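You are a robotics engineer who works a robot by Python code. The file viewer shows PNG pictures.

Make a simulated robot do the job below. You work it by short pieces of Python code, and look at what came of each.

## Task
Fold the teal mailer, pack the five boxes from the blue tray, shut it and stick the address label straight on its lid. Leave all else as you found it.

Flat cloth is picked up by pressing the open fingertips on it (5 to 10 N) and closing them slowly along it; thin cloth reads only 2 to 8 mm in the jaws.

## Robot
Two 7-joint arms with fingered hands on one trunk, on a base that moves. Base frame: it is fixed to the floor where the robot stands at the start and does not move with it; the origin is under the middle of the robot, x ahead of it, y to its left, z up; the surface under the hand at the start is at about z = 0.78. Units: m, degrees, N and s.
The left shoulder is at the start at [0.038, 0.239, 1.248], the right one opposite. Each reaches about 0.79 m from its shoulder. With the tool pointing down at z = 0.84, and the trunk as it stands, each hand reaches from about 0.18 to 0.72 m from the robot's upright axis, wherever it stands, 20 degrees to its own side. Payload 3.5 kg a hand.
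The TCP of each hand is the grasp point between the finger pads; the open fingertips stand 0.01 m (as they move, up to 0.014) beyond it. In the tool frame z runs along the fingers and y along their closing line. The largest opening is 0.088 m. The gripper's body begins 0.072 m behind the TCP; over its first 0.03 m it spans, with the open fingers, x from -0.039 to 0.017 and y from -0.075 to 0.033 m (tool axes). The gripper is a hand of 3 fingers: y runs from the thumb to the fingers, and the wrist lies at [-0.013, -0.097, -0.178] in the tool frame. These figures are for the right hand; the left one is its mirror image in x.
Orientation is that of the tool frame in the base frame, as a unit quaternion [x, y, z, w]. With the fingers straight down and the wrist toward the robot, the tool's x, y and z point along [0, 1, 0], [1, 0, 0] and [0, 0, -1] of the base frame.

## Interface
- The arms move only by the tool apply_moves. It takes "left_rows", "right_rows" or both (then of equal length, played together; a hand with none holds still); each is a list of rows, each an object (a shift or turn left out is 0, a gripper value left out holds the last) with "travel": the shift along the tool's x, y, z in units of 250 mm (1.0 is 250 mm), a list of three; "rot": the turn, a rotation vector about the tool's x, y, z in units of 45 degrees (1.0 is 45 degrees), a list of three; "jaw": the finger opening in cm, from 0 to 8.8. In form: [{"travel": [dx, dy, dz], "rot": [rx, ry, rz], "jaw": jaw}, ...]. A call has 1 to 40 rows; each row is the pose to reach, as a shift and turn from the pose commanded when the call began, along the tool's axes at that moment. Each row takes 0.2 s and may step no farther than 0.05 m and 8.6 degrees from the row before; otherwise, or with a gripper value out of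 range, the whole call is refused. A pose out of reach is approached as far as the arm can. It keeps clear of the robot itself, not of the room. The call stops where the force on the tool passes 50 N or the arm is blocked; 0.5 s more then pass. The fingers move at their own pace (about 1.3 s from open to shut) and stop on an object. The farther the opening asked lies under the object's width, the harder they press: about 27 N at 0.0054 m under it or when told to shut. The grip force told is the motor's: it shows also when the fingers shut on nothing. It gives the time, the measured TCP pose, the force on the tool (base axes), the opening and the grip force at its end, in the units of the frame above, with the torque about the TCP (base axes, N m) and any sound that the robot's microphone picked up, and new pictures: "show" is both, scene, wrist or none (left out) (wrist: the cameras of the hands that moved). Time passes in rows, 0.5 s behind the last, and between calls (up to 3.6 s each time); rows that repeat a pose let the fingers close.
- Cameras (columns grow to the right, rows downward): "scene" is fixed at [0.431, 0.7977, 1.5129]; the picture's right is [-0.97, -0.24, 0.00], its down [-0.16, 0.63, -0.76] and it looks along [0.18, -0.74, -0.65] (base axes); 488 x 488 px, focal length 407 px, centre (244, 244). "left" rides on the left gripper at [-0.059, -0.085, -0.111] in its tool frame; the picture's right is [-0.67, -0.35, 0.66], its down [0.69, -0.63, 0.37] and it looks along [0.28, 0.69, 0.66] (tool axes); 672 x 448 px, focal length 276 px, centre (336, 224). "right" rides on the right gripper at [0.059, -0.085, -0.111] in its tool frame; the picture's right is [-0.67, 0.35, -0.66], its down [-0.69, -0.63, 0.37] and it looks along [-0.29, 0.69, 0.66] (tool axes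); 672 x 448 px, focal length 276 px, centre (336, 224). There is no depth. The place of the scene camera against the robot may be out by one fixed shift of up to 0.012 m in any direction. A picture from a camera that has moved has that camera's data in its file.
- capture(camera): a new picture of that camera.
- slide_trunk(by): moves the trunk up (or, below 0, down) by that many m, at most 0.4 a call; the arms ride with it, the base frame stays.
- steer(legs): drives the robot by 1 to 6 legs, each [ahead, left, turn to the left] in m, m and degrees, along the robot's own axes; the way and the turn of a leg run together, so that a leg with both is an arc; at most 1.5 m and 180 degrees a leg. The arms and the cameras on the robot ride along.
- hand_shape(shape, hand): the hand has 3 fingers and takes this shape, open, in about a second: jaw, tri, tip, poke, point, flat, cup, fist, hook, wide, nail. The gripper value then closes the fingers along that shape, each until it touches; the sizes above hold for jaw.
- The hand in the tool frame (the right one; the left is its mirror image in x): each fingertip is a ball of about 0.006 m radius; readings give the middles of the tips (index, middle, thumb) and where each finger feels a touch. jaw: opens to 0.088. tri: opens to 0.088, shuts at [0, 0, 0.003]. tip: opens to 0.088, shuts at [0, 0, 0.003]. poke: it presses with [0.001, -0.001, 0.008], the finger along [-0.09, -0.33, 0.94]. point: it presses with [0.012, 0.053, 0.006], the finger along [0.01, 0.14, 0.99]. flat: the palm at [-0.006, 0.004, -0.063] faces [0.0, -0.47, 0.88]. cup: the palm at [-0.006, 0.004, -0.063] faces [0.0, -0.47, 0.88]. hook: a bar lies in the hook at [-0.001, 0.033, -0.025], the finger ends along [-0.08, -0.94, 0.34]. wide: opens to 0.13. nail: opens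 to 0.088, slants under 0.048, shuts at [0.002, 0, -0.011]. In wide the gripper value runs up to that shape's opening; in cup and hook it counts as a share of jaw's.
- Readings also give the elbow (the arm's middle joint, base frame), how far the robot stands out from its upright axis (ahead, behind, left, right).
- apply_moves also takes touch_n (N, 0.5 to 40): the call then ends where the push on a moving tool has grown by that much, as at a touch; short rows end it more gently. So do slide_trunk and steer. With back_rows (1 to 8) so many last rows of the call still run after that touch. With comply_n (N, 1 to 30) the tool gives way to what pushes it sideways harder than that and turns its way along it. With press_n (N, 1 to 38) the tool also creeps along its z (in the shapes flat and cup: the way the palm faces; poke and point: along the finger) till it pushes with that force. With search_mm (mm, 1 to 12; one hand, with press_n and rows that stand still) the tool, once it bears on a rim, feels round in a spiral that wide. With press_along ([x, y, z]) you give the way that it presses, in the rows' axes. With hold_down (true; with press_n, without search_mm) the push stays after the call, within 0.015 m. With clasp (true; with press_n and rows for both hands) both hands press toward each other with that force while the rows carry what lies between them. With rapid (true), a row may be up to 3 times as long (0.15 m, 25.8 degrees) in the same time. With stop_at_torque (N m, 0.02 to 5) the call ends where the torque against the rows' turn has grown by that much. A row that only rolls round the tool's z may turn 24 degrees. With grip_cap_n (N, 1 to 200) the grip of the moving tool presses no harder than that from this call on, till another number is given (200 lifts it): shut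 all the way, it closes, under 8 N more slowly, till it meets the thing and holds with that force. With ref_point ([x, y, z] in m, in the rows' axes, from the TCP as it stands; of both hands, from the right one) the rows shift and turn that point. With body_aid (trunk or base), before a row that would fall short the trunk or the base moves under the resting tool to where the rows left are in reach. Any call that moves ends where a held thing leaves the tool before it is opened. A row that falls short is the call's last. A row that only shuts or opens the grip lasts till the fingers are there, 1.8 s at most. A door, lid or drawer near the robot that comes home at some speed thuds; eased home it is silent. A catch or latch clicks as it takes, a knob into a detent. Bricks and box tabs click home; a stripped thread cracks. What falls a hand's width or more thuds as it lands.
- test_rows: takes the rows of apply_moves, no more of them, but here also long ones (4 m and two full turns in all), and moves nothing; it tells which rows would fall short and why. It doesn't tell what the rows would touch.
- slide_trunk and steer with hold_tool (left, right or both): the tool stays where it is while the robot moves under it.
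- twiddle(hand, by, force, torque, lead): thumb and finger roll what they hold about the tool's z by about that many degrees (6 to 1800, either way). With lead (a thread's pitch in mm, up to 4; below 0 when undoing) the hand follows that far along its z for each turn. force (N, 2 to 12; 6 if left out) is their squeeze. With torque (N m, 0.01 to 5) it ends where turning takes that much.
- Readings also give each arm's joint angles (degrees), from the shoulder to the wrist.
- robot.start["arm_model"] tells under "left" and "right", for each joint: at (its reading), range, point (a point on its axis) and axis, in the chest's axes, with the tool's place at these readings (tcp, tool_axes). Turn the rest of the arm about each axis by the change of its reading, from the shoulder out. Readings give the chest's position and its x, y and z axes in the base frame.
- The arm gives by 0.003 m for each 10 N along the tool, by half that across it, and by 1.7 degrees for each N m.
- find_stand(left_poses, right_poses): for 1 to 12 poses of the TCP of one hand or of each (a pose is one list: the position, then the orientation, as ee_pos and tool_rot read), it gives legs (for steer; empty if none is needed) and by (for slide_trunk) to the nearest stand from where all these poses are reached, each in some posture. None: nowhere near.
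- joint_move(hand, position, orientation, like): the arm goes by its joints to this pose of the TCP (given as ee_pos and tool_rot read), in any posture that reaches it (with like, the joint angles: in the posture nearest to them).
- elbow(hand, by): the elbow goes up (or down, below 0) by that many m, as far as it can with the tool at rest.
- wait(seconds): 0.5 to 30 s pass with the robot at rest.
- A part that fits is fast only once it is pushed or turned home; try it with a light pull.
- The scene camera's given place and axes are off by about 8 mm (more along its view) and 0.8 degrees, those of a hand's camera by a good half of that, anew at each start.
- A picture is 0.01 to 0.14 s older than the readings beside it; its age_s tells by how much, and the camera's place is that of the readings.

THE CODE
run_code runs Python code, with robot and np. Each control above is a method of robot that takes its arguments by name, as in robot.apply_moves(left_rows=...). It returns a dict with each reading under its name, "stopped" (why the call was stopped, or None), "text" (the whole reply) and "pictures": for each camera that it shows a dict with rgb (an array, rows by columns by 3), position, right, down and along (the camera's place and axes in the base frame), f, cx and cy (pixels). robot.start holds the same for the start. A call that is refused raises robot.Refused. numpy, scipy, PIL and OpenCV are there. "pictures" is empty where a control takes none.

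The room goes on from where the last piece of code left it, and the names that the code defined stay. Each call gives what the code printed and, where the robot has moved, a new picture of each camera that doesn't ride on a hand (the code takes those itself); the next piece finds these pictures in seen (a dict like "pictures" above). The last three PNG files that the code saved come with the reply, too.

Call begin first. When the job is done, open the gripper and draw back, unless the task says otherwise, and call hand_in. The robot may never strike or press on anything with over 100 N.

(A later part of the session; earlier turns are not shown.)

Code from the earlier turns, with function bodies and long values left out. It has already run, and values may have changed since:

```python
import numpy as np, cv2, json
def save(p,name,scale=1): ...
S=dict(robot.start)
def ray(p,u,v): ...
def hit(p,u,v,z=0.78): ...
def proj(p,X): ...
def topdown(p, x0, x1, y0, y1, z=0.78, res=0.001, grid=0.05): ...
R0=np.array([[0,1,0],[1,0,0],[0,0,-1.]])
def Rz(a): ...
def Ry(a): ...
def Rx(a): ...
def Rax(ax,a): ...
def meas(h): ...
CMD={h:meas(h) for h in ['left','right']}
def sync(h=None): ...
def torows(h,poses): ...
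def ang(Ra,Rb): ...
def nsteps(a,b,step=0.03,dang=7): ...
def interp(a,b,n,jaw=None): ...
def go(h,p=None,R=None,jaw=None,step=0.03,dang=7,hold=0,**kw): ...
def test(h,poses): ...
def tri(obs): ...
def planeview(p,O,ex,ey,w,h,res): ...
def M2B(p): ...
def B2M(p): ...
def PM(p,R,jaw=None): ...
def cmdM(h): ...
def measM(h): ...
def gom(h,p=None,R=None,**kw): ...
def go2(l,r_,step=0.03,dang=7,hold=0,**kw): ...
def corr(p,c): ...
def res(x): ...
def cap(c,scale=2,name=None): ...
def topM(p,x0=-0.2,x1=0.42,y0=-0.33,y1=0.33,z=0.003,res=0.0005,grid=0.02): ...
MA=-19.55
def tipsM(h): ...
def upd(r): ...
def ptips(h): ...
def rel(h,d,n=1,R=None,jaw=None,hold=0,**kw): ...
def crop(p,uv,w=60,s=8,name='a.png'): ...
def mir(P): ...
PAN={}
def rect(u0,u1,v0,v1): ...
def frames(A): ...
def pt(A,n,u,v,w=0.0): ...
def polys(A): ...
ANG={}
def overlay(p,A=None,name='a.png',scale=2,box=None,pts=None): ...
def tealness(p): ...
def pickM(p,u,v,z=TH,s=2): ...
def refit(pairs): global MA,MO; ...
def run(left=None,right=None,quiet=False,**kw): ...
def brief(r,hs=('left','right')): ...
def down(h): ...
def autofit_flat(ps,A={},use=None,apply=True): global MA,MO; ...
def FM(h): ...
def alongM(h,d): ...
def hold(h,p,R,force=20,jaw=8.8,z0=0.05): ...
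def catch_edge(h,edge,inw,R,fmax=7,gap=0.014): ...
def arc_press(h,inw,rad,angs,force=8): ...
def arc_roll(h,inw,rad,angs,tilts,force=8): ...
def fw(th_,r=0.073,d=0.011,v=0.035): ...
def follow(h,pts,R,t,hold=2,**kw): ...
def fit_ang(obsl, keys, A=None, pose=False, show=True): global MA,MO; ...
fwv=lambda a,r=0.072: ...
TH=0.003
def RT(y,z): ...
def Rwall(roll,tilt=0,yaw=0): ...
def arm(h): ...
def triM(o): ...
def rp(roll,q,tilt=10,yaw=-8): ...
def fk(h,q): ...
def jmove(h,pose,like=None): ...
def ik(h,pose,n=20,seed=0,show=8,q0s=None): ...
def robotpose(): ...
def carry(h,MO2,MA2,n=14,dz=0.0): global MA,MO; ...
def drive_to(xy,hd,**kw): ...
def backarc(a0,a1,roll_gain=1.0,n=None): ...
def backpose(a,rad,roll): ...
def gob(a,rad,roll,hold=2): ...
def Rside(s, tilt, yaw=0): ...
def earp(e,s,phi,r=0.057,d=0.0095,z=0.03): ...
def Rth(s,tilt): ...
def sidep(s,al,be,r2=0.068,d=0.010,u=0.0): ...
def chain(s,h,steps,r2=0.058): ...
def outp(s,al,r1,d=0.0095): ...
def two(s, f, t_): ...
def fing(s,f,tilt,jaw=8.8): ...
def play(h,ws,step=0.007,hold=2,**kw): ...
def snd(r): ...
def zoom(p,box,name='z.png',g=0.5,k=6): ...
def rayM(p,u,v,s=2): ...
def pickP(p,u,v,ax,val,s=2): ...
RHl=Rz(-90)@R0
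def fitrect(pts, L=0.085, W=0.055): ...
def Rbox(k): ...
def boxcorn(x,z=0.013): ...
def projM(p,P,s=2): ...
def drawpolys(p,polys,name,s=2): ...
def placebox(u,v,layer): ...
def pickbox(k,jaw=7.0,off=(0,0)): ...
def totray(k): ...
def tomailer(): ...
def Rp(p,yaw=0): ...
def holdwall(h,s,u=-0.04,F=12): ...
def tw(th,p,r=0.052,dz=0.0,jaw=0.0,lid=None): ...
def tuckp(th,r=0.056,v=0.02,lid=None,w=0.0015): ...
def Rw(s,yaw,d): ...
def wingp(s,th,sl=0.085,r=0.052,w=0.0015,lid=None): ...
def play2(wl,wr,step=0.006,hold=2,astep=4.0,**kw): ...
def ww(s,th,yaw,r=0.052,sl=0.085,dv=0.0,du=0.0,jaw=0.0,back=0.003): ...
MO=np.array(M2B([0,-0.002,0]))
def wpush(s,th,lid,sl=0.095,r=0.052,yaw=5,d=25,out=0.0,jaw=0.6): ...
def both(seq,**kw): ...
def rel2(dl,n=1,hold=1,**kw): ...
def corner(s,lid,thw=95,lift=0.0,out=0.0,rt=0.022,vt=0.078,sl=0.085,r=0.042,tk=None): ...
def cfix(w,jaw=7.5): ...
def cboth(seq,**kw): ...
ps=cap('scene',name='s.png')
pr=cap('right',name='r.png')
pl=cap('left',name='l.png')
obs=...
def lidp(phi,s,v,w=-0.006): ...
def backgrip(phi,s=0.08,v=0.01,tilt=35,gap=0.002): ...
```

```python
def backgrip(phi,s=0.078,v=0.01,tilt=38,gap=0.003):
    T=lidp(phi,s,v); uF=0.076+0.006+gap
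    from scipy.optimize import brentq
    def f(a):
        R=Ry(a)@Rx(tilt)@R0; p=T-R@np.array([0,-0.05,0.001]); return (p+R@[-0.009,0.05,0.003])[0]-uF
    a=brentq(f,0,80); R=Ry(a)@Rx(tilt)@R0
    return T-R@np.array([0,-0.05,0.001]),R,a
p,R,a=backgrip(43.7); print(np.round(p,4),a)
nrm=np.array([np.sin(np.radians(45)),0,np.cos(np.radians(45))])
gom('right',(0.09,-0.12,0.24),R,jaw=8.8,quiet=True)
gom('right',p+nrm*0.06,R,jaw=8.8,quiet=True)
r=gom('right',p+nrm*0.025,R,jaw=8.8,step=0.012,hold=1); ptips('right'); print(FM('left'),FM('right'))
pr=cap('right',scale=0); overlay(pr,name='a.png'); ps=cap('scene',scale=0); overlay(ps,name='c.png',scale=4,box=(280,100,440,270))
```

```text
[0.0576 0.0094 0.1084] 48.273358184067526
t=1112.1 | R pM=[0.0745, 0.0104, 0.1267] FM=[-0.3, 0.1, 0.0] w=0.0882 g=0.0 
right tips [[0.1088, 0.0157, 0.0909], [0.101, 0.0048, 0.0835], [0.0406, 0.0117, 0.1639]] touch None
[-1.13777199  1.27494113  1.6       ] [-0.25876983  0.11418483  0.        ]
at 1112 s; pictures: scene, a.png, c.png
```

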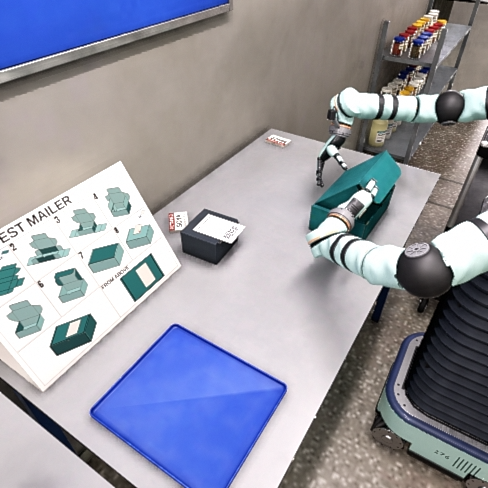

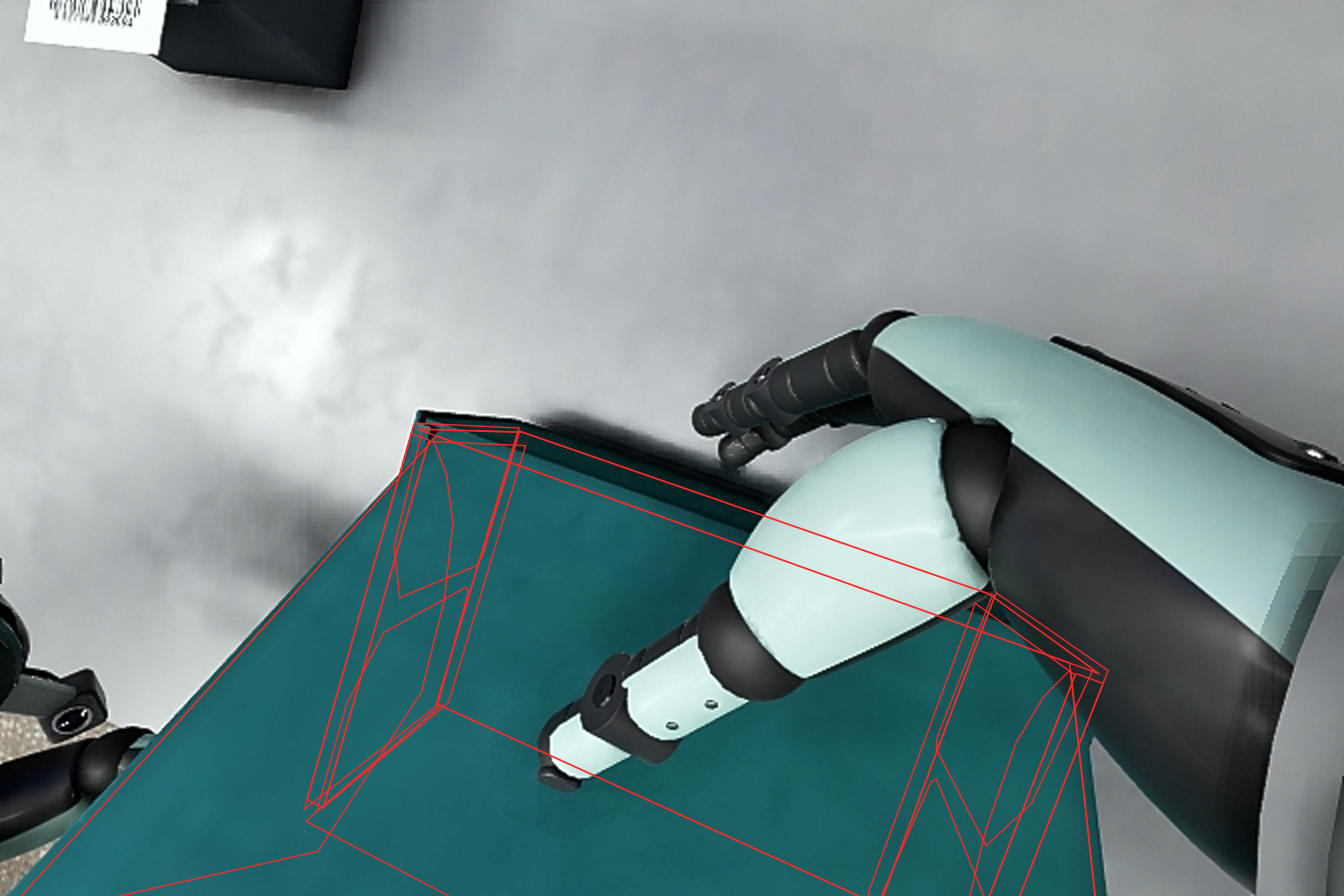

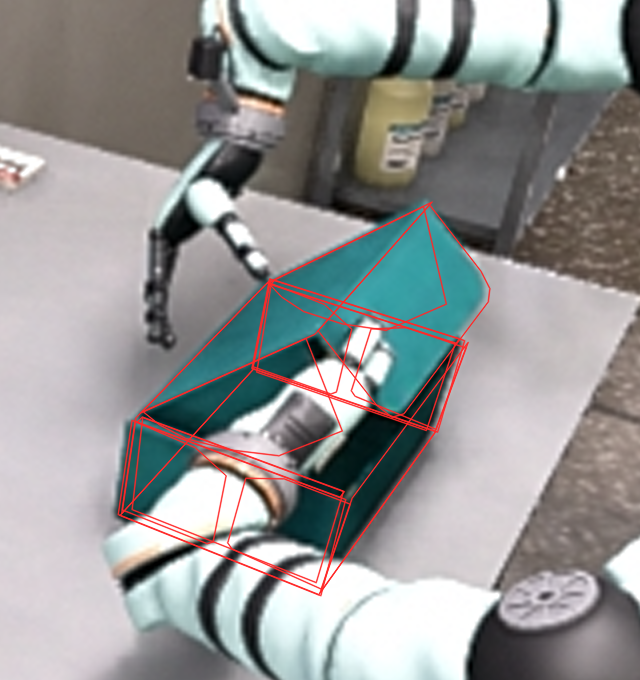

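```python
zoom(pr,(180,185,290,260),'z.png',k=8)
pr2=pr
obs2=obs+[(pr2,'B',0.16,0.115,-0.003,418,410),(pr2,'B',0.076,0.115,-0.003,521,419),(pr2,'SL',0.0775,0.2005,-0.003,415,424)]
print(pt(ANG,'B',0.16,0.115,-0.003),pt(ANG,'base',0,0,-0.003))
print(pickP(pr2,418,410,2,0.087),pickP(pr2,521,419,2,0.002),pickP(pr2,750,532,2,0.087))
fit_ang(obs2,['lid','tuck','WR','WL','B'],pose=True)
print(MO,MA); overlay(pr2,name='a.png')
```

```text
[0.079 0.115 0.087] [0. 0. 0.]
[0.0826 0.1168 0.087 ] [0.082  0.1184 0.002 ] [ 0.081  -0.0083  0.087 ]
{'lid': np.float64(46.8), 'tuck': np.float64(82.1), 'WR': np.float64(87.0), 'WL': np.float64(108.0), 'B': np.float64(89.8)} [-0.   0.1 -0.1] res [0.2, -2.3, 0.6, -0.5, 0.5, -0.8, 0.6, -0.5, -1.0, 2.9, 0.4, 1.7, 0.8, 0.4, -2.6, 0.8, 0.7, 3.2, 1.4, -1.3, -0.5, -0.4, 2.1, -0.3, -2.6, 1.2, -2.1, -0.3, 1.2, 4.8, 1.9, 3.6, -3.6, -2.0]
[ 0.33956023 -0.2388344   0.7805    ] -21.339507169999937
at 1112 s; pictures: z.png, a.png
```

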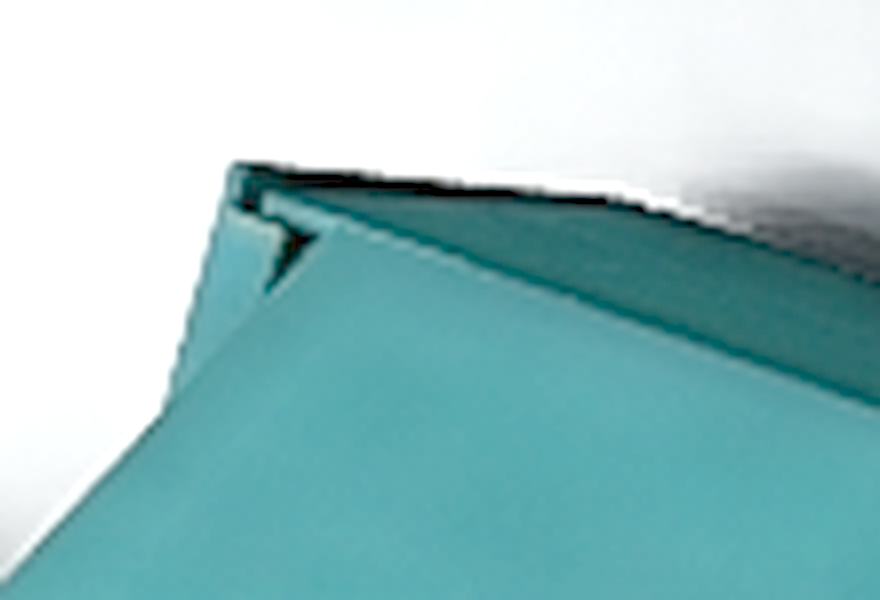

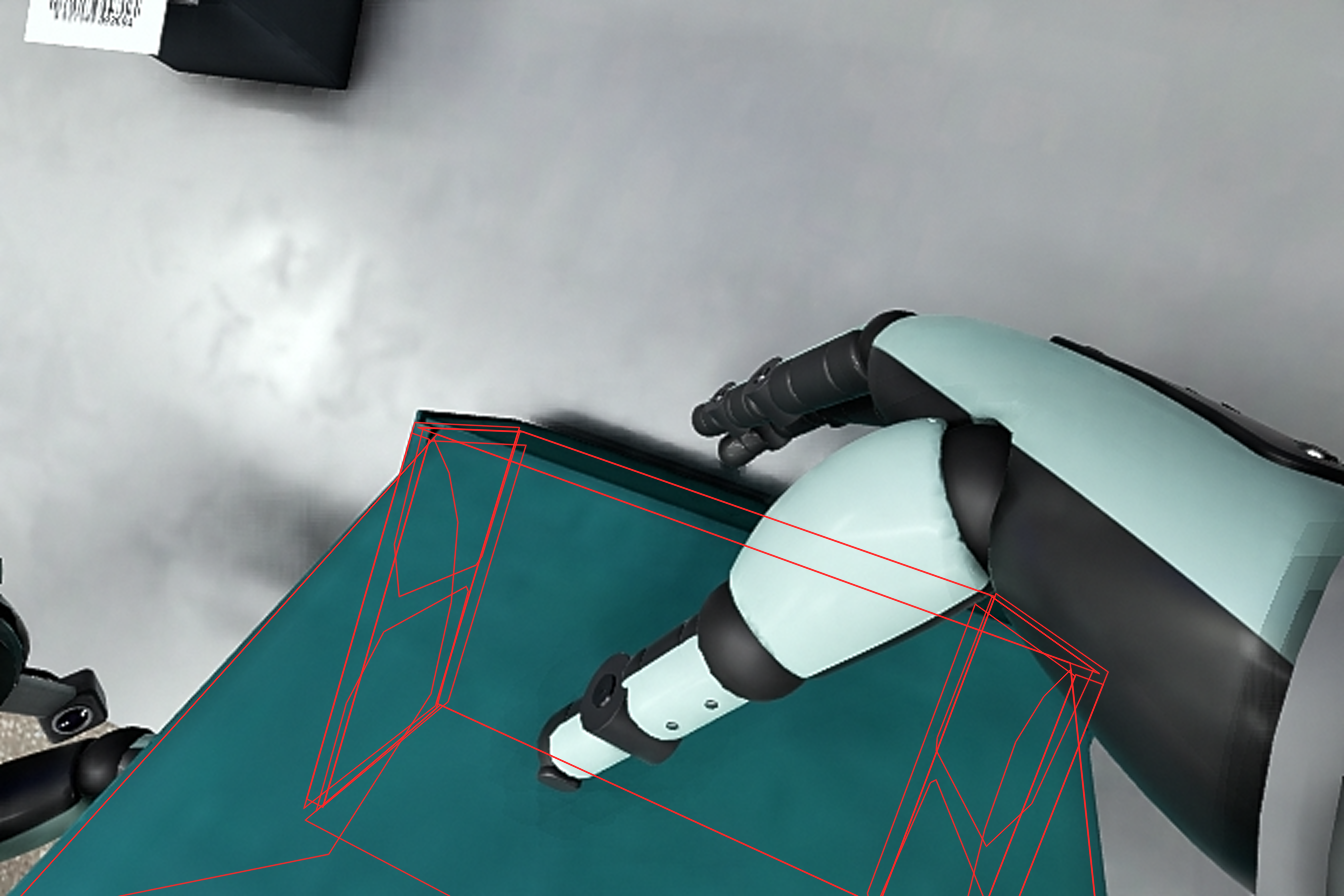

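```python
ANG['B']=89
def lidp(phi,s,v,w=-0.009):
    A=dict(ANG); A['lid']=180-A['B']-phi
    return np.array(pt(A,'lid',0.16+s,v,w))
p,R,a=backgrip(43.5,gap=0.006); print(np.round(p,4),a)
r=gom('right',p+nrm*0.008,R,jaw=8.8,step=0.006,hold=1,touch_n=1.5); ptips('right')
if not r['stopped']:
    r=gom('right',p,R,jaw=8.8,step=0.002,hold=1,touch_n=1.5); ptips('right')
ptips('left'); print(FM('left'),FM('right'))
```

```text
[0.0608 0.0094 0.1103] 48.509857866657825
t=1113.1 | R pM=[0.0659, 0.0075, 0.1166] FM=[-0.4, -0.5, -0.3] w=0.0882 g=0.0 
right tips [[0.1002, 0.013, 0.0808], [0.0923, 0.0021, 0.0734], [0.0319, 0.0088, 0.1538]] touch None
t=1114.4 | R pM=[0.061, 0.0099, 0.1097] FM=[0.7, -0.6, 0.3] w=0.0882 g=0.1 
right tips [[0.0953, 0.0155, 0.074], [0.0875, 0.0047, 0.0664], [0.027, 0.0111, 0.1469]] touch None
left tips [[-0.0624, 0.0773, 0.1716], [-0.0512, 0.0766, 0.1797], [-0.0332, 0.1017, 0.1264]] touch [[-0.0588, 0.0767, 0.168], [-0.0477, 0.0762, 0.1769], [-0.0317, 0.0955, 0.1277]]
[-1.32738214  1.19918999  1.4       ] [ 0.66369107 -0.599595    0.3       ]
at 1114 s; pictures: scene
```

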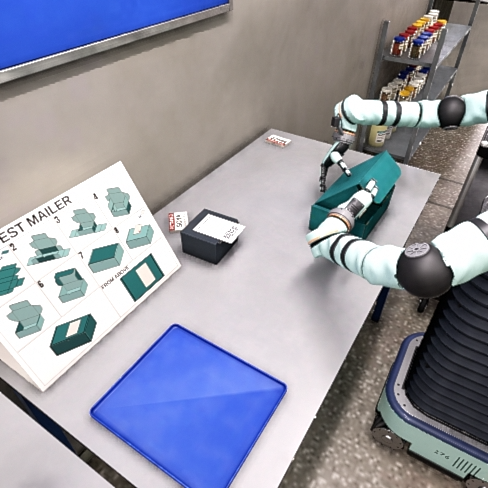

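```python
HG=np.array([0.0775,0,0.087])
pL,RL=cmdM('left'); print(pL, S.get('left_gripper_width'))
wl=[];wr=[]
for d in (2,4,6,8):
    Q=Ry(-d); wl.append((HG+Q@(pL-HG),Q@RL,None))
    p,R,a=backgrip(43.5-d*1.1,gap=0.006); wr.append((p,R,None))
r=play2(wl,wr,step=0.003); print(FM('left'),FM('right'))
pl=cap('left',scale=0); ANG['lid']=180-89-35; overlay(pl,name='b.png'); ps=cap('scene',scale=0); overlay(ps,name='c.png',scale=4,box=(280,100,440,270))
```

```text
[-0.04601786  0.09028882  0.15067758] None
t=1116.8 | L pM=[-0.0554, 0.0895, 0.1333] FM=[-1.2, 0.5, 1.9] w=0.0463 g=0.5 | R pM=[0.0554, 0.0086, 0.1063] FM=[0.1, 0.3, 0.2] w=0.0882 g=0.1 
left tips [[-0.0738, 0.0754, 0.151], [-0.0639, 0.0746, 0.1606], [-0.0385, 0.0998, 0.1105]] touch [[-0.0702, 0.0753, 0.1478], [-0.0598, 0.0742, 0.1577], [-0.0364, 0.0932, 0.1111]]
right tips [[0.0933, 0.0143, 0.0745], [0.0863, 0.0036, 0.0661], [0.0176, 0.0096, 0.1397]] touch None
[-1.16012523  0.52374561  1.91      ] [0.09488058 0.25178895 0.18      ]
at 1117 s; pictures: scene, b.png, c.png
```

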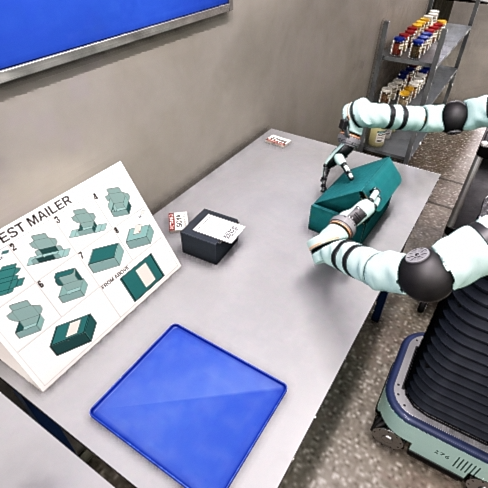

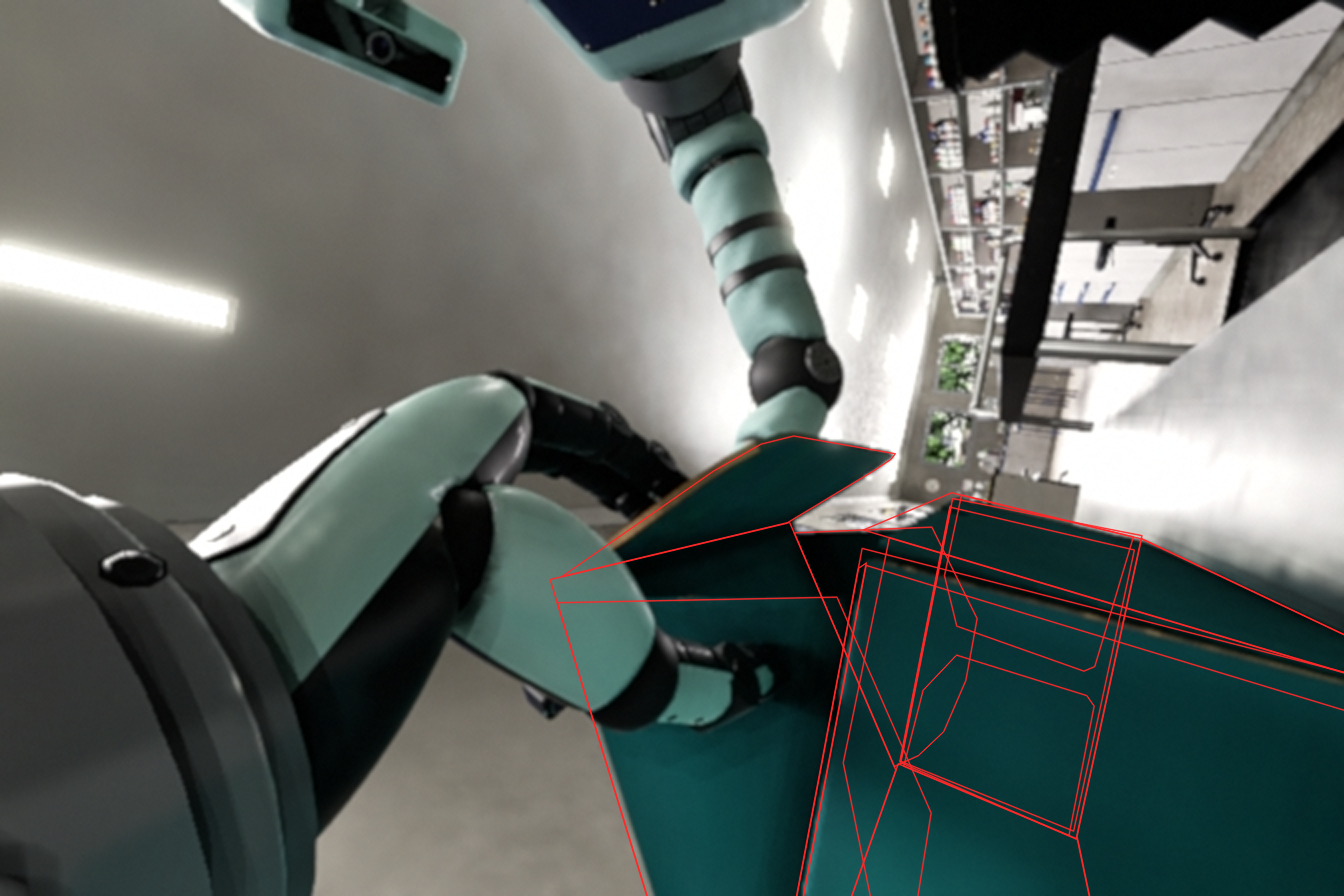

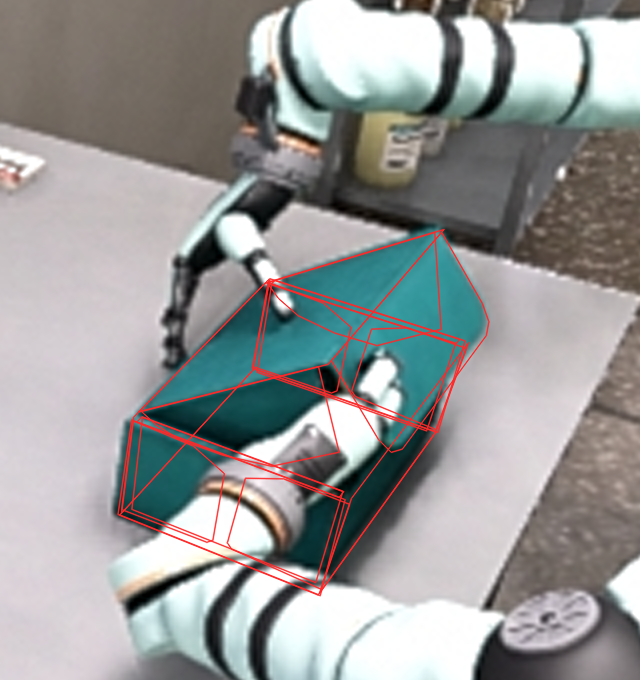

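```python
pL,RL=cmdM('left')
r=gom('left',pL+[-0.004,0.003,0.005],RL,step=0.002,hold=1); ptips('left'); ptips('right'); print(FM('right'))
r=gom('left',pL+[-0.010,0.010,0.014],RL,step=0.003,hold=1); ptips('left'); ptips('right'); print(FM('right'))
pl=cap('left',scale=0); overlay(pl,name='b.png')
```

```text
t=1118.0 | L pM=[-0.0581, 0.0947, 0.1368] FM=[0.0, 1.0, -0.1] w=0.0452 g=0.2 
left tips [[-0.0764, 0.0805, 0.1546], [-0.0641, 0.0805, 0.163], [-0.0412, 0.105, 0.1139]] touch [[-0.0732, 0.08, 0.1502], [-0.0618, 0.0794, 0.1584], [-0.0412, 0.0981, 0.1145]]
right tips [[0.0936, 0.016, 0.0739], [0.0866, 0.0053, 0.0655], [0.0179, 0.0113, 0.1391]] touch None
[-0.43367223 -0.81358982 -0.4       ]
t=1119.7 | L pM=[-0.0635, 0.1017, 0.1469] FM=[-1.2, -0.6, 0.3] w=0.0734 g=0.1 
left tips [[-0.0891, 0.0817, 0.1744], [-0.0772, 0.0824, 0.1832], [-0.0398, 0.1165, 0.113]] touch None
right tips [[0.0936, 0.0159, 0.0741], [0.0866, 0.0052, 0.0657], [0.018, 0.0112, 0.1394]] touch [None, None, [0.014, 0.0108, 0.1368]]
[ 0.554523   -0.32016284  2.        ]
at 1120 s; pictures: scene, b.png
```

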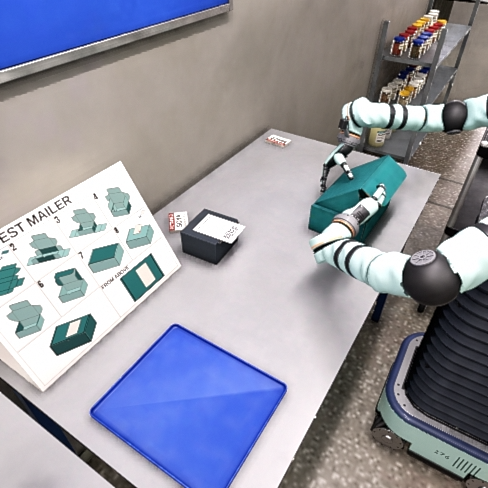

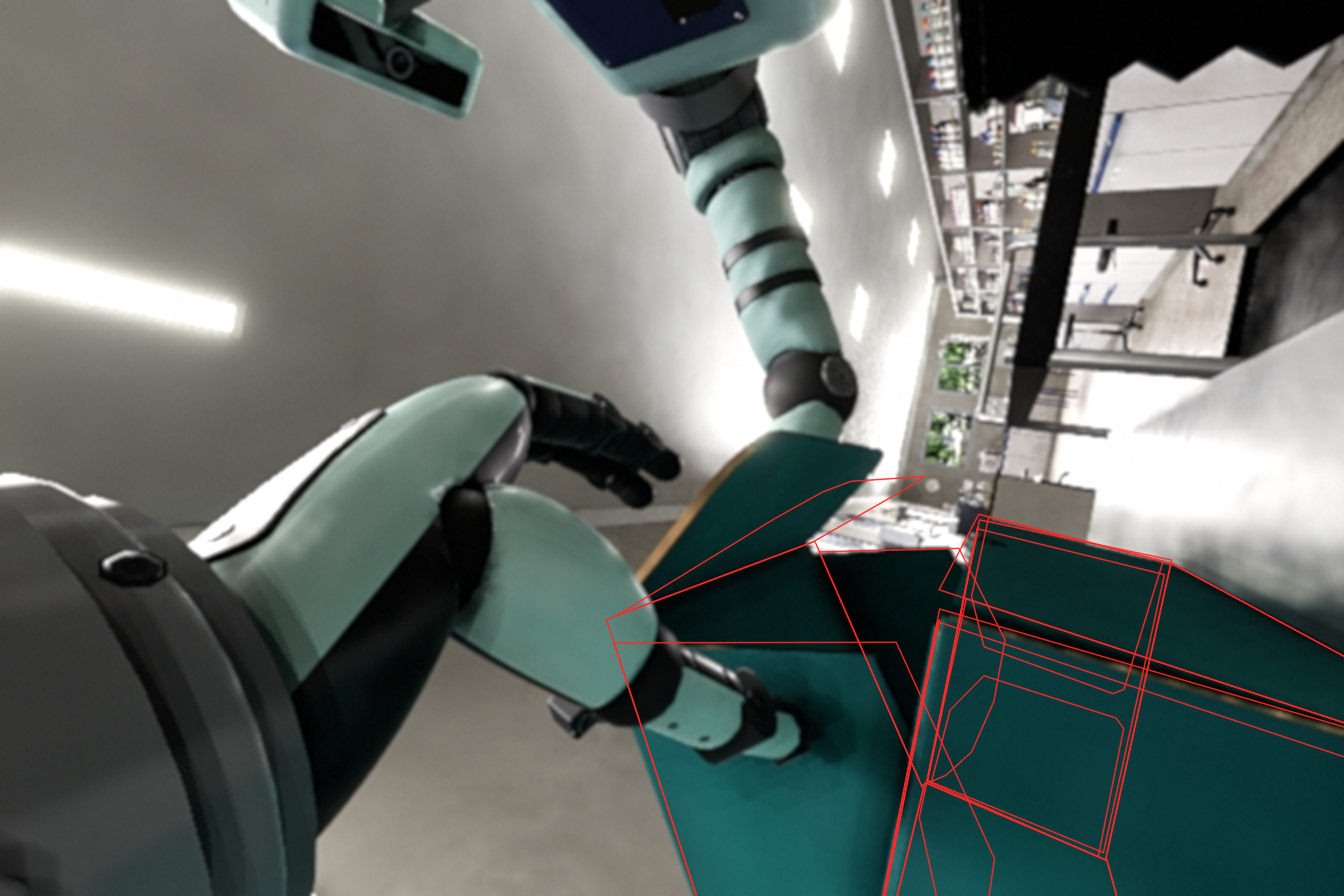

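```python
pL,RL=cmdM('left')
gom('left',pL+[-0.005,0.07,0.03],RL,step=0.012,quiet=True)
def tk(phi,th,r,v,w=-0.009):
    A=dict(ANG); A['lid']=180-A['B']-phi; A['tuck']=th
    return np.array(pt(A,'tuck',0.308+r,v,w))
print(np.round(tk(35,67,0.048,0.01),4),np.round(tk(35,106,0.048,0.01),4),np.round(tk(25,106,0.048,0.01),4), 'tip',np.round(tk(35,106,0.078,0.01,-0.003),4),np.round(tk(31,106,0.078,0.01,-0.003),4))
for roll in (30,40,50):
    R=Ry(-roll)@RHl@Rx(10)
    off=R@np.array([-0.005,0.049,0.002]); print(roll,np.round(R[:,1],2),np.round(R[:,2],2),'thumb-index',np.round(R@np.array([0.005,-0.099,-0.001]),3),'mid-index',np.round(R@np.array([0.014,0.001,0.001]),3))
    test('left',[PM((-0.1,0.16,0.2),R,8.8),PM(tk(35,60,0.048,0.01)-off,R,8.8),PM(tk(35,106,0.048,0.01)-off,R,8.8),PM(tk(25,106,0.048,0.01)-off,R,8.8)])
```

```text
[-0.0892  0.01    0.1541] [-0.0679  0.01    0.1294] [-0.0731  0.01    0.1035] tip [-0.072   0.01    0.0991] [-0.0725  0.01    0.0886]
30 [ 0.09 -0.98 -0.15] [ 0.49  0.17 -0.85] thumb-index [-0.005  0.097  0.018] mid-index [ 0.013 -0.001  0.006]
every row is in reach
left fingertips at the last pose, as now bent (base frame): [[0.278, -0.198, 0.885], [0.289, -0.203, 0.892], [0.305, -0.117, 0.9]]
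40 [ 0.11 -0.98 -0.13] [ 0.63  0.17 -0.75] thumb-index [-0.008  0.097  0.017] mid-index [ 0.011 -0.001  0.008]
every row is in reach
left fingertips at the last pose, as now bent (base frame): [[0.278, -0.198, 0.885], [0.287, -0.202, 0.894], [0.303, -0.117, 0.899]]
50 [ 0.13 -0.98 -0.11] [ 0.75  0.17 -0.63] thumb-index [-0.011  0.097  0.016] mid-index [ 0.01  -0.001  0.01 ]
left hand would fall short: row 1, 2, 3, 4 (row 1: joint 4, 5 at its end (1 is at the shoulder); short by 0.004 m and 6.0 degrees; another posture of the arm reaches the last pose; with body_aid the robot looks for a place from which the rows are in reach)
left fingertips at the last pose, as now bent (base frame): [[0.278, -0.198, 0.885], [0.286, -0.202, 0.895], [0.301, -0.116, 0.898]]
at 1122 s; pictures: scene
```

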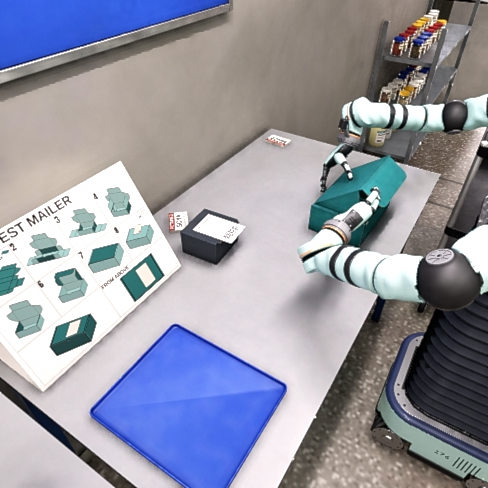

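```python
RT=Ry(-40)@RHl@Rx(10); offT=RT@np.array([0.009,0.05,0.003])
gom('left',(-0.11,0.17,0.21),RT,jaw=8.8,quiet=True)
gom('left',tk(35,67,0.048,0.01,-0.04)-offT,RT,quiet=True)
r=gom('left',tk(35,67,0.048,0.01,-0.022)-offT,RT,step=0.008,hold=1); ptips('left'); ptips('right')
ANG['tuck']=67; ANG['WL']=88
pl=cap('left',name='l.png'); overlay(pl,name='b.png'); ps=cap('scene',scale=0); overlay(ps,name='c.png',scale=4,box=(280,100,440,270))
```

```text
!! off target left [ 0.0037 -0.0029 -0.0026] 4.9
  !! off target left [0.0528 0.0925 0.0236] 4.9
  !! off target left [0.0361 0.0772 0.0294] 4.3
t=1129.4 | L pM=[-0.105, 0.1438, 0.1976] FM=[-0.9, 0.4, 0.5] w=0.0823 g=0.0 left hand out of reach, approached as far as the arm can: row 4 (row 4: joint 3, 4 at its end (1 is at the shoulder); short by 0.008 m and 0.0 degrees)
left tips [[-0.1046, 0.0947, 0.1894], [-0.093, 0.0941, 0.1977], [-0.1075, 0.1932, 0.2003]] touch None
right tips [[0.0935, 0.0155, 0.0745], [0.0865, 0.0048, 0.0661], [0.0217, 0.0106, 0.137]] touch [None, None, [0.0131, 0.0108, 0.1337]]
at 1131 s; pictures: scene, l.png, b.png, c.png
```

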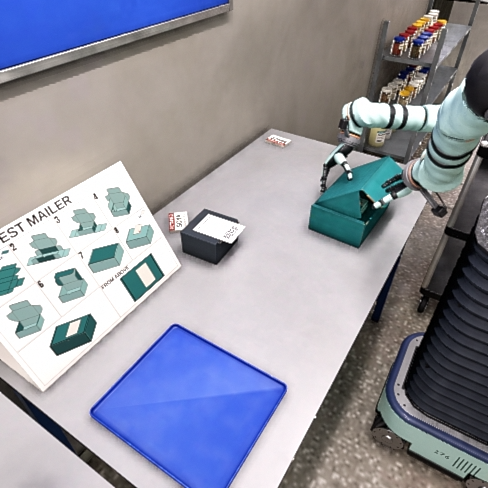

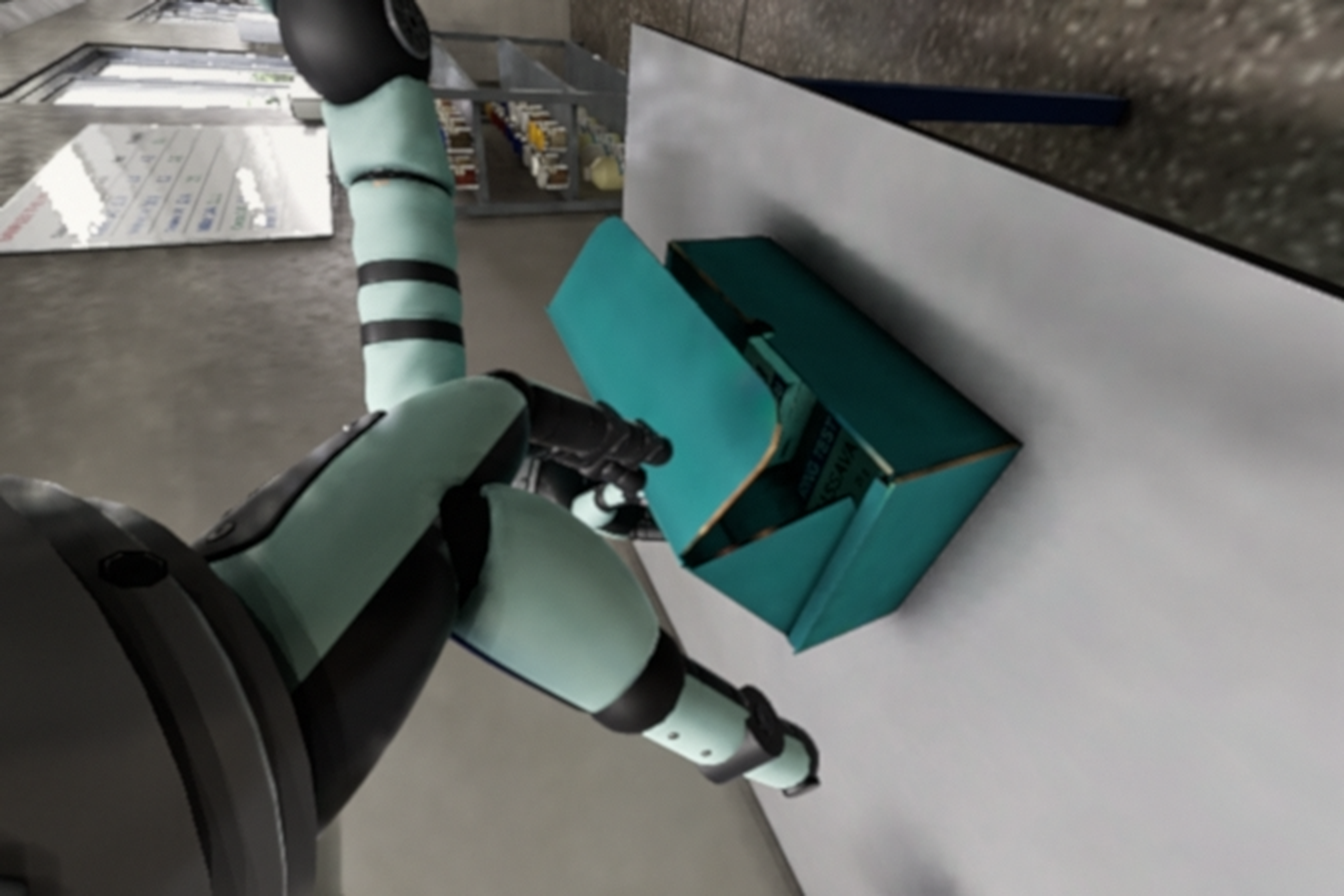

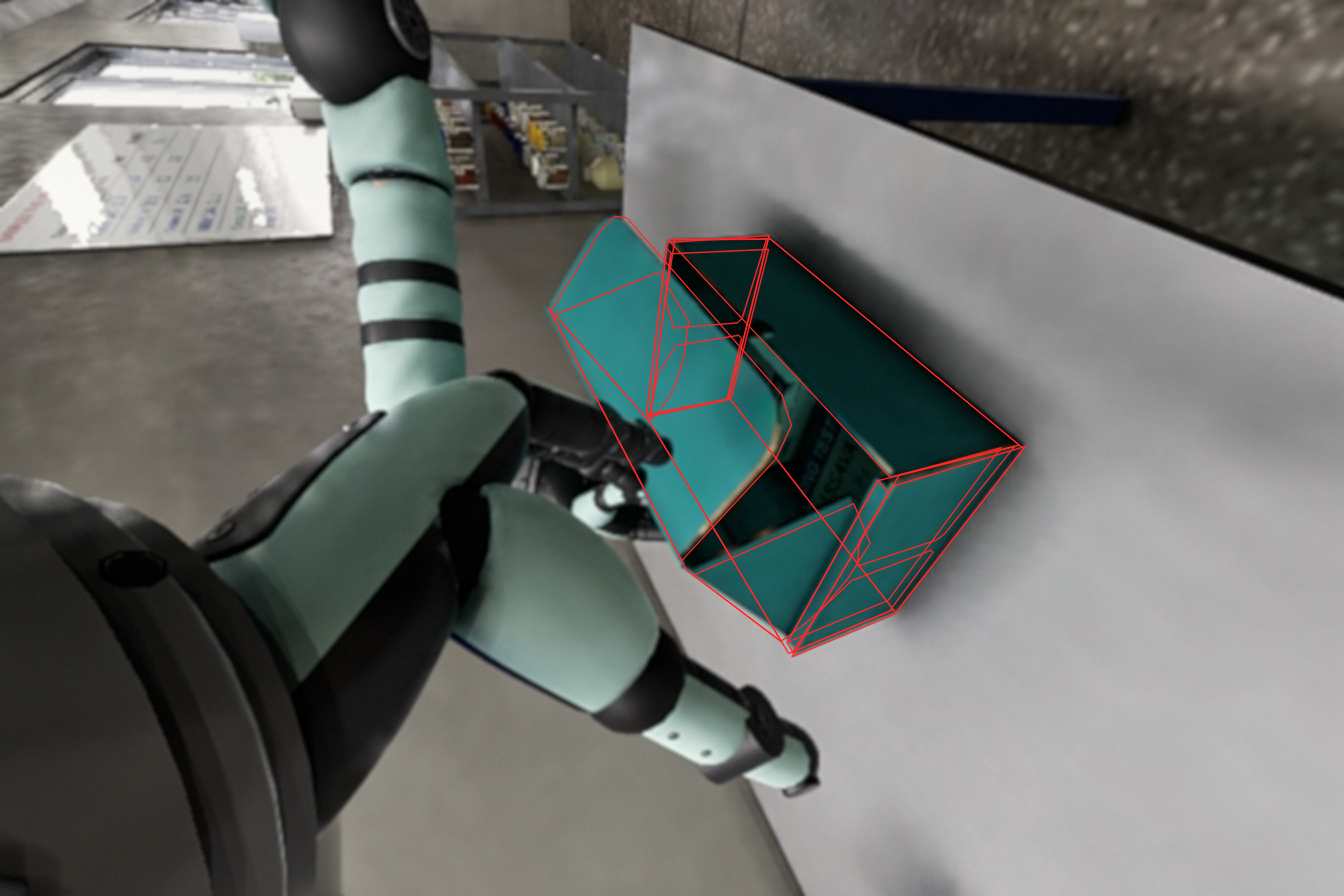

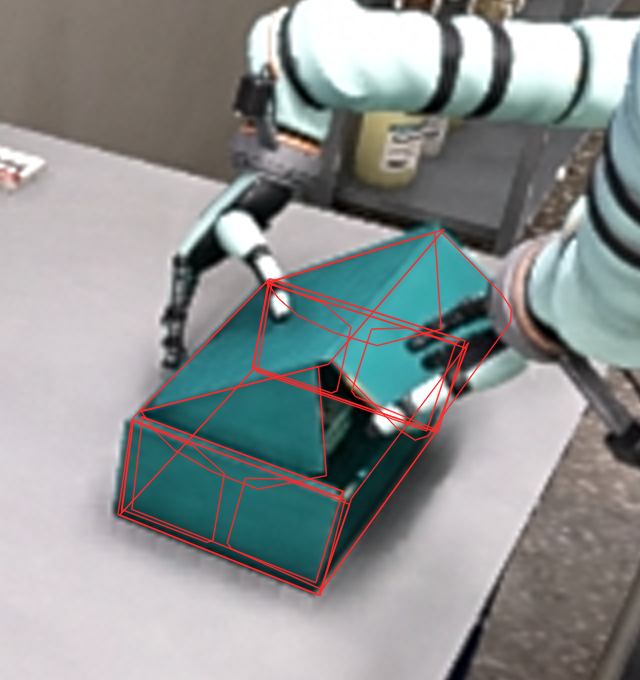

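```python
arm('left'); arm('right'); print({k:S[k] for k in S if 'width' in k or 'opening' in k})
print([ (j['range']) for j in robot.start['arm_model']['left']['joints']] if 'joints' in robot.start['arm_model']['left'] else robot.start['arm_model']['left'])
for roll,tx in ((15,5),(25,0),(25,-10)):
    R=Ry(-roll)@RHl@Rx(tx); off=R@np.array([0.009,0.05,0.003]); print(roll,tx,'thumb-mid',np.round(R@np.array([-0.009,-0.1,-0.002]),3),'idx-mid',np.round(R@np.array([-0.014,-0.001,-0.001]),3))
    test('left',[PM(measM('left')[0],R,8.8),PM(tk(35,60,0.048,0.01)-off,R,8.8),PM(tk(35,106,0.048,0.01)-off,R,8.8),PM(tk(27,106,0.048,0.01)-off,R,8.8)])
```

```text
left joints [130.7, 70.2, -146.4, 144.3, -2.9, -32.6, 70.4] elbow [-0.272  0.397  0.569] wrist [-0.214  0.223  0.35 ]
right joints [62.3, 21.6, -40.0, 64.8, 98.1, -90.5, 93.5] elbow [-0.154 -0.295  0.251] wrist [ 0.073 -0.112  0.268]
{'left_width': 0.0823, 'right_width': 0.0779}
{'at': [40.51, -9.64, -11.19, 115.47, 54.29, -158.85, 84.99], 'range': [[-66.0, 170.0], [-23.0, 147.0], [-147.0, 147.0], [2.0, 144.0], [-164.0, 164.0], [-164.0, 164.0], [-172.0, 172.0]], 'point': [[0.0378, 0.1748, 0.0009], [0.0507, 0.2408, 0.0053], [0.1032, 0.2198, -0.0651], [0.2456, 0.1602, -0.2116], [0.3032, 0.1279, -0.1421], [0.3754, 0.0819, 0.0325], [0.4107, 0.0818, -0.0097]], 'axis': [[0.0004, -0.9558, -0.2941], [0.7593, -0.1911, 0.6221], [-0.5809, 0.2319, 0.7802], [-0.4351, -0.8986, -0.0569], [-0.3713, 0.2366, -0.8979], [-0.9824, -0.076, -0.1709], [-0.6426, 0.0012, 0.7662]], 'slides': [False, False, False, False, False, False, False], 'tcp': [0.4814, 0.0689, -0.1401], 'tool_axes': [[-0.0001, 1.0, -0.0017], [0.9987, 0.0002, 0.052], [0.052, -0.0017, -0.9986]]}
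15 5 thumb-mid [-0.011  0.099  0.008] idx-mid [-0.014  0.001 -0.003]
left hand would fall short: row 1 (row 1: joint 3 at its end (1 is at the shoulder); short by 0.0 m and 7.0 degrees; another posture of the arm reaches the last pose; with body_aid the robot looks for a place from which the rows are in reach)
left fingertips at the last pose, as now bent (base frame): [[0.265, -0.199, 0.886], [0.278, -0.204, 0.889], [0.303, -0.107, 0.897]]
25 0 thumb-mid [-0.009  0.1   -0.002] idx-mid [-0.013  0.001 -0.005]
every row is in reach
left fingertips at the last pose, as now bent (base frame): [[0.266, -0.199, 0.884], [0.278, -0.204, 0.889], [0.305, -0.107, 0.887]]
25 -10 thumb-mid [-0.002  0.099 -0.018] idx-mid [-0.013  0.001 -0.005]
every row is in reach
left fingertips at the last pose, as now bent (base frame): [[0.266, -0.199, 0.884], [0.278, -0.204, 0.889], [0.312, -0.111, 0.871]]
at 1133 s; pictures: scene
```

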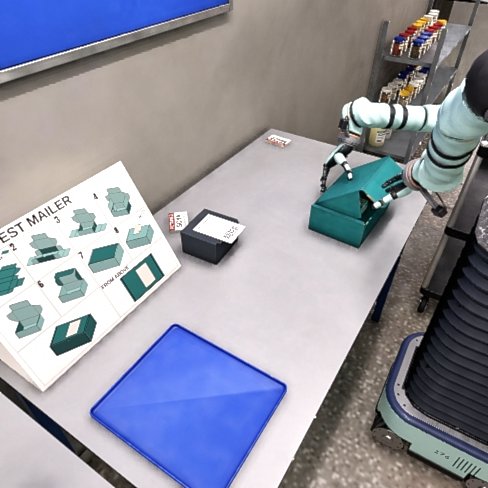

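```python
RT=Ry(-25)@RHl@Rx(2); offT=RT@np.array([0.009,0.05,0.003])
sync('left'); p0=measM('left')[0]
r=gom('left',p0+[0.01,-0.01,0.0],RT,jaw=8.8,hold=1); arm('left')
if ang(measM('left')[1],RT)<2.5:
    r=gom('left',tk(35,65,0.048,0.01,-0.025)-offT,RT,step=0.012,hold=1); arm('left')
ptips('left'); ptips('right'); print(np.round(tk(35,65,0.048,0.01,-0.025),4), S['right_width'], FM('right'))
```

```text
t=1136.4 | L pM=[-0.0947, 0.1335, 0.197] FM=[-1.1, -0.5, 0.0] w=0.0823 g=0.1 
left joints [133.3, 66.9, -144.6, 133.4, 0.7, -6.1, 67.4] elbow [-0.263  0.385  0.584] wrist [-0.16   0.223  0.367]
t=1138.5 | L pM=[-0.1072, 0.0588, 0.172] FM=[0.2, 0.3, 0.3] w=0.0823 g=0.1 
left joints [124.8, 53.4, -133.0, 134.3, 9.5, -22.8, 75.0] elbow [-0.212  0.331  0.561] wrist [-0.172  0.149  0.342]
left tips [[-0.1104, 0.0094, 0.1668], [-0.0971, 0.0087, 0.1719], [-0.1075, 0.1083, 0.1725]] touch None
right tips [[0.0947, 0.0149, 0.0731], [0.0877, 0.0041, 0.0647], [0.0229, 0.01, 0.1356]] touch [None, None, [0.014, 0.0101, 0.1343]]
[-0.0978  0.01    0.1695] 0.0786 [ 1.72466502 -0.29245612  1.7       ]
at 1139 s; pictures: scene
```

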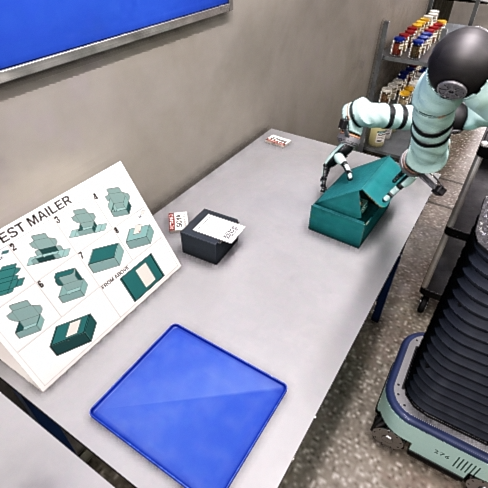

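```python
def tpath(L,step=0.003,hold=2,**kw):
    out=[]; cur=CMD['left']
    for phi,th,r_ in L:
        t=PM(tk(phi,th,r_,0.008)-offT,RT,None); n=max(1,int(np.ceil(np.linalg.norm(t[0]-cur[0])/step)))
        out+=interp(cur[:2],t[:2],n,None); cur=t
    return run(left=out+[out[-1]]*hold,**kw)
gom('left',tk(34.5,66,0.058,0.008,-0.014)-offT,RT,step=0.006,quiet=True)
r=tpath([(34.5,70,0.058),(34.5,78,0.056),(34.5,86,0.054),(34.5,95,0.052)])
ptips('left'); ptips('right'); print(FM('right'),S['right_width']); arm('left')
ANG['tuck']=95; ANG['lid']=180-89-34.5
pl=cap('left',name='l.png'); overlay(pl,name='b.png')
```

```text
t=1144.7 | L pM=[-0.0882, 0.0579, 0.1304] FM=[-2.5, 0.1, 1.4] w=0.0823 g=0.1 
left tips [[-0.0914, 0.0085, 0.1253], [-0.0781, 0.0078, 0.1304], [-0.0885, 0.1074, 0.1308]] touch [None, [-0.0717, 0.0061, 0.1265], None]
right tips [[0.0946, 0.0147, 0.0732], [0.0875, 0.0039, 0.0648], [0.0228, 0.0096, 0.1357]] touch [None, None, [0.0148, 0.0096, 0.133]]
[ 0.93758189 -0.25639852  1.        ] 0.0779
left joints [115.3, 50.9, -130.3, 127.8, 6.1, -23.1, 73.5] elbow [-0.19   0.331  0.52 ] wrist [-0.153  0.149  0.3  ]
at 1145 s; pictures: scene, l.png, b.png
```

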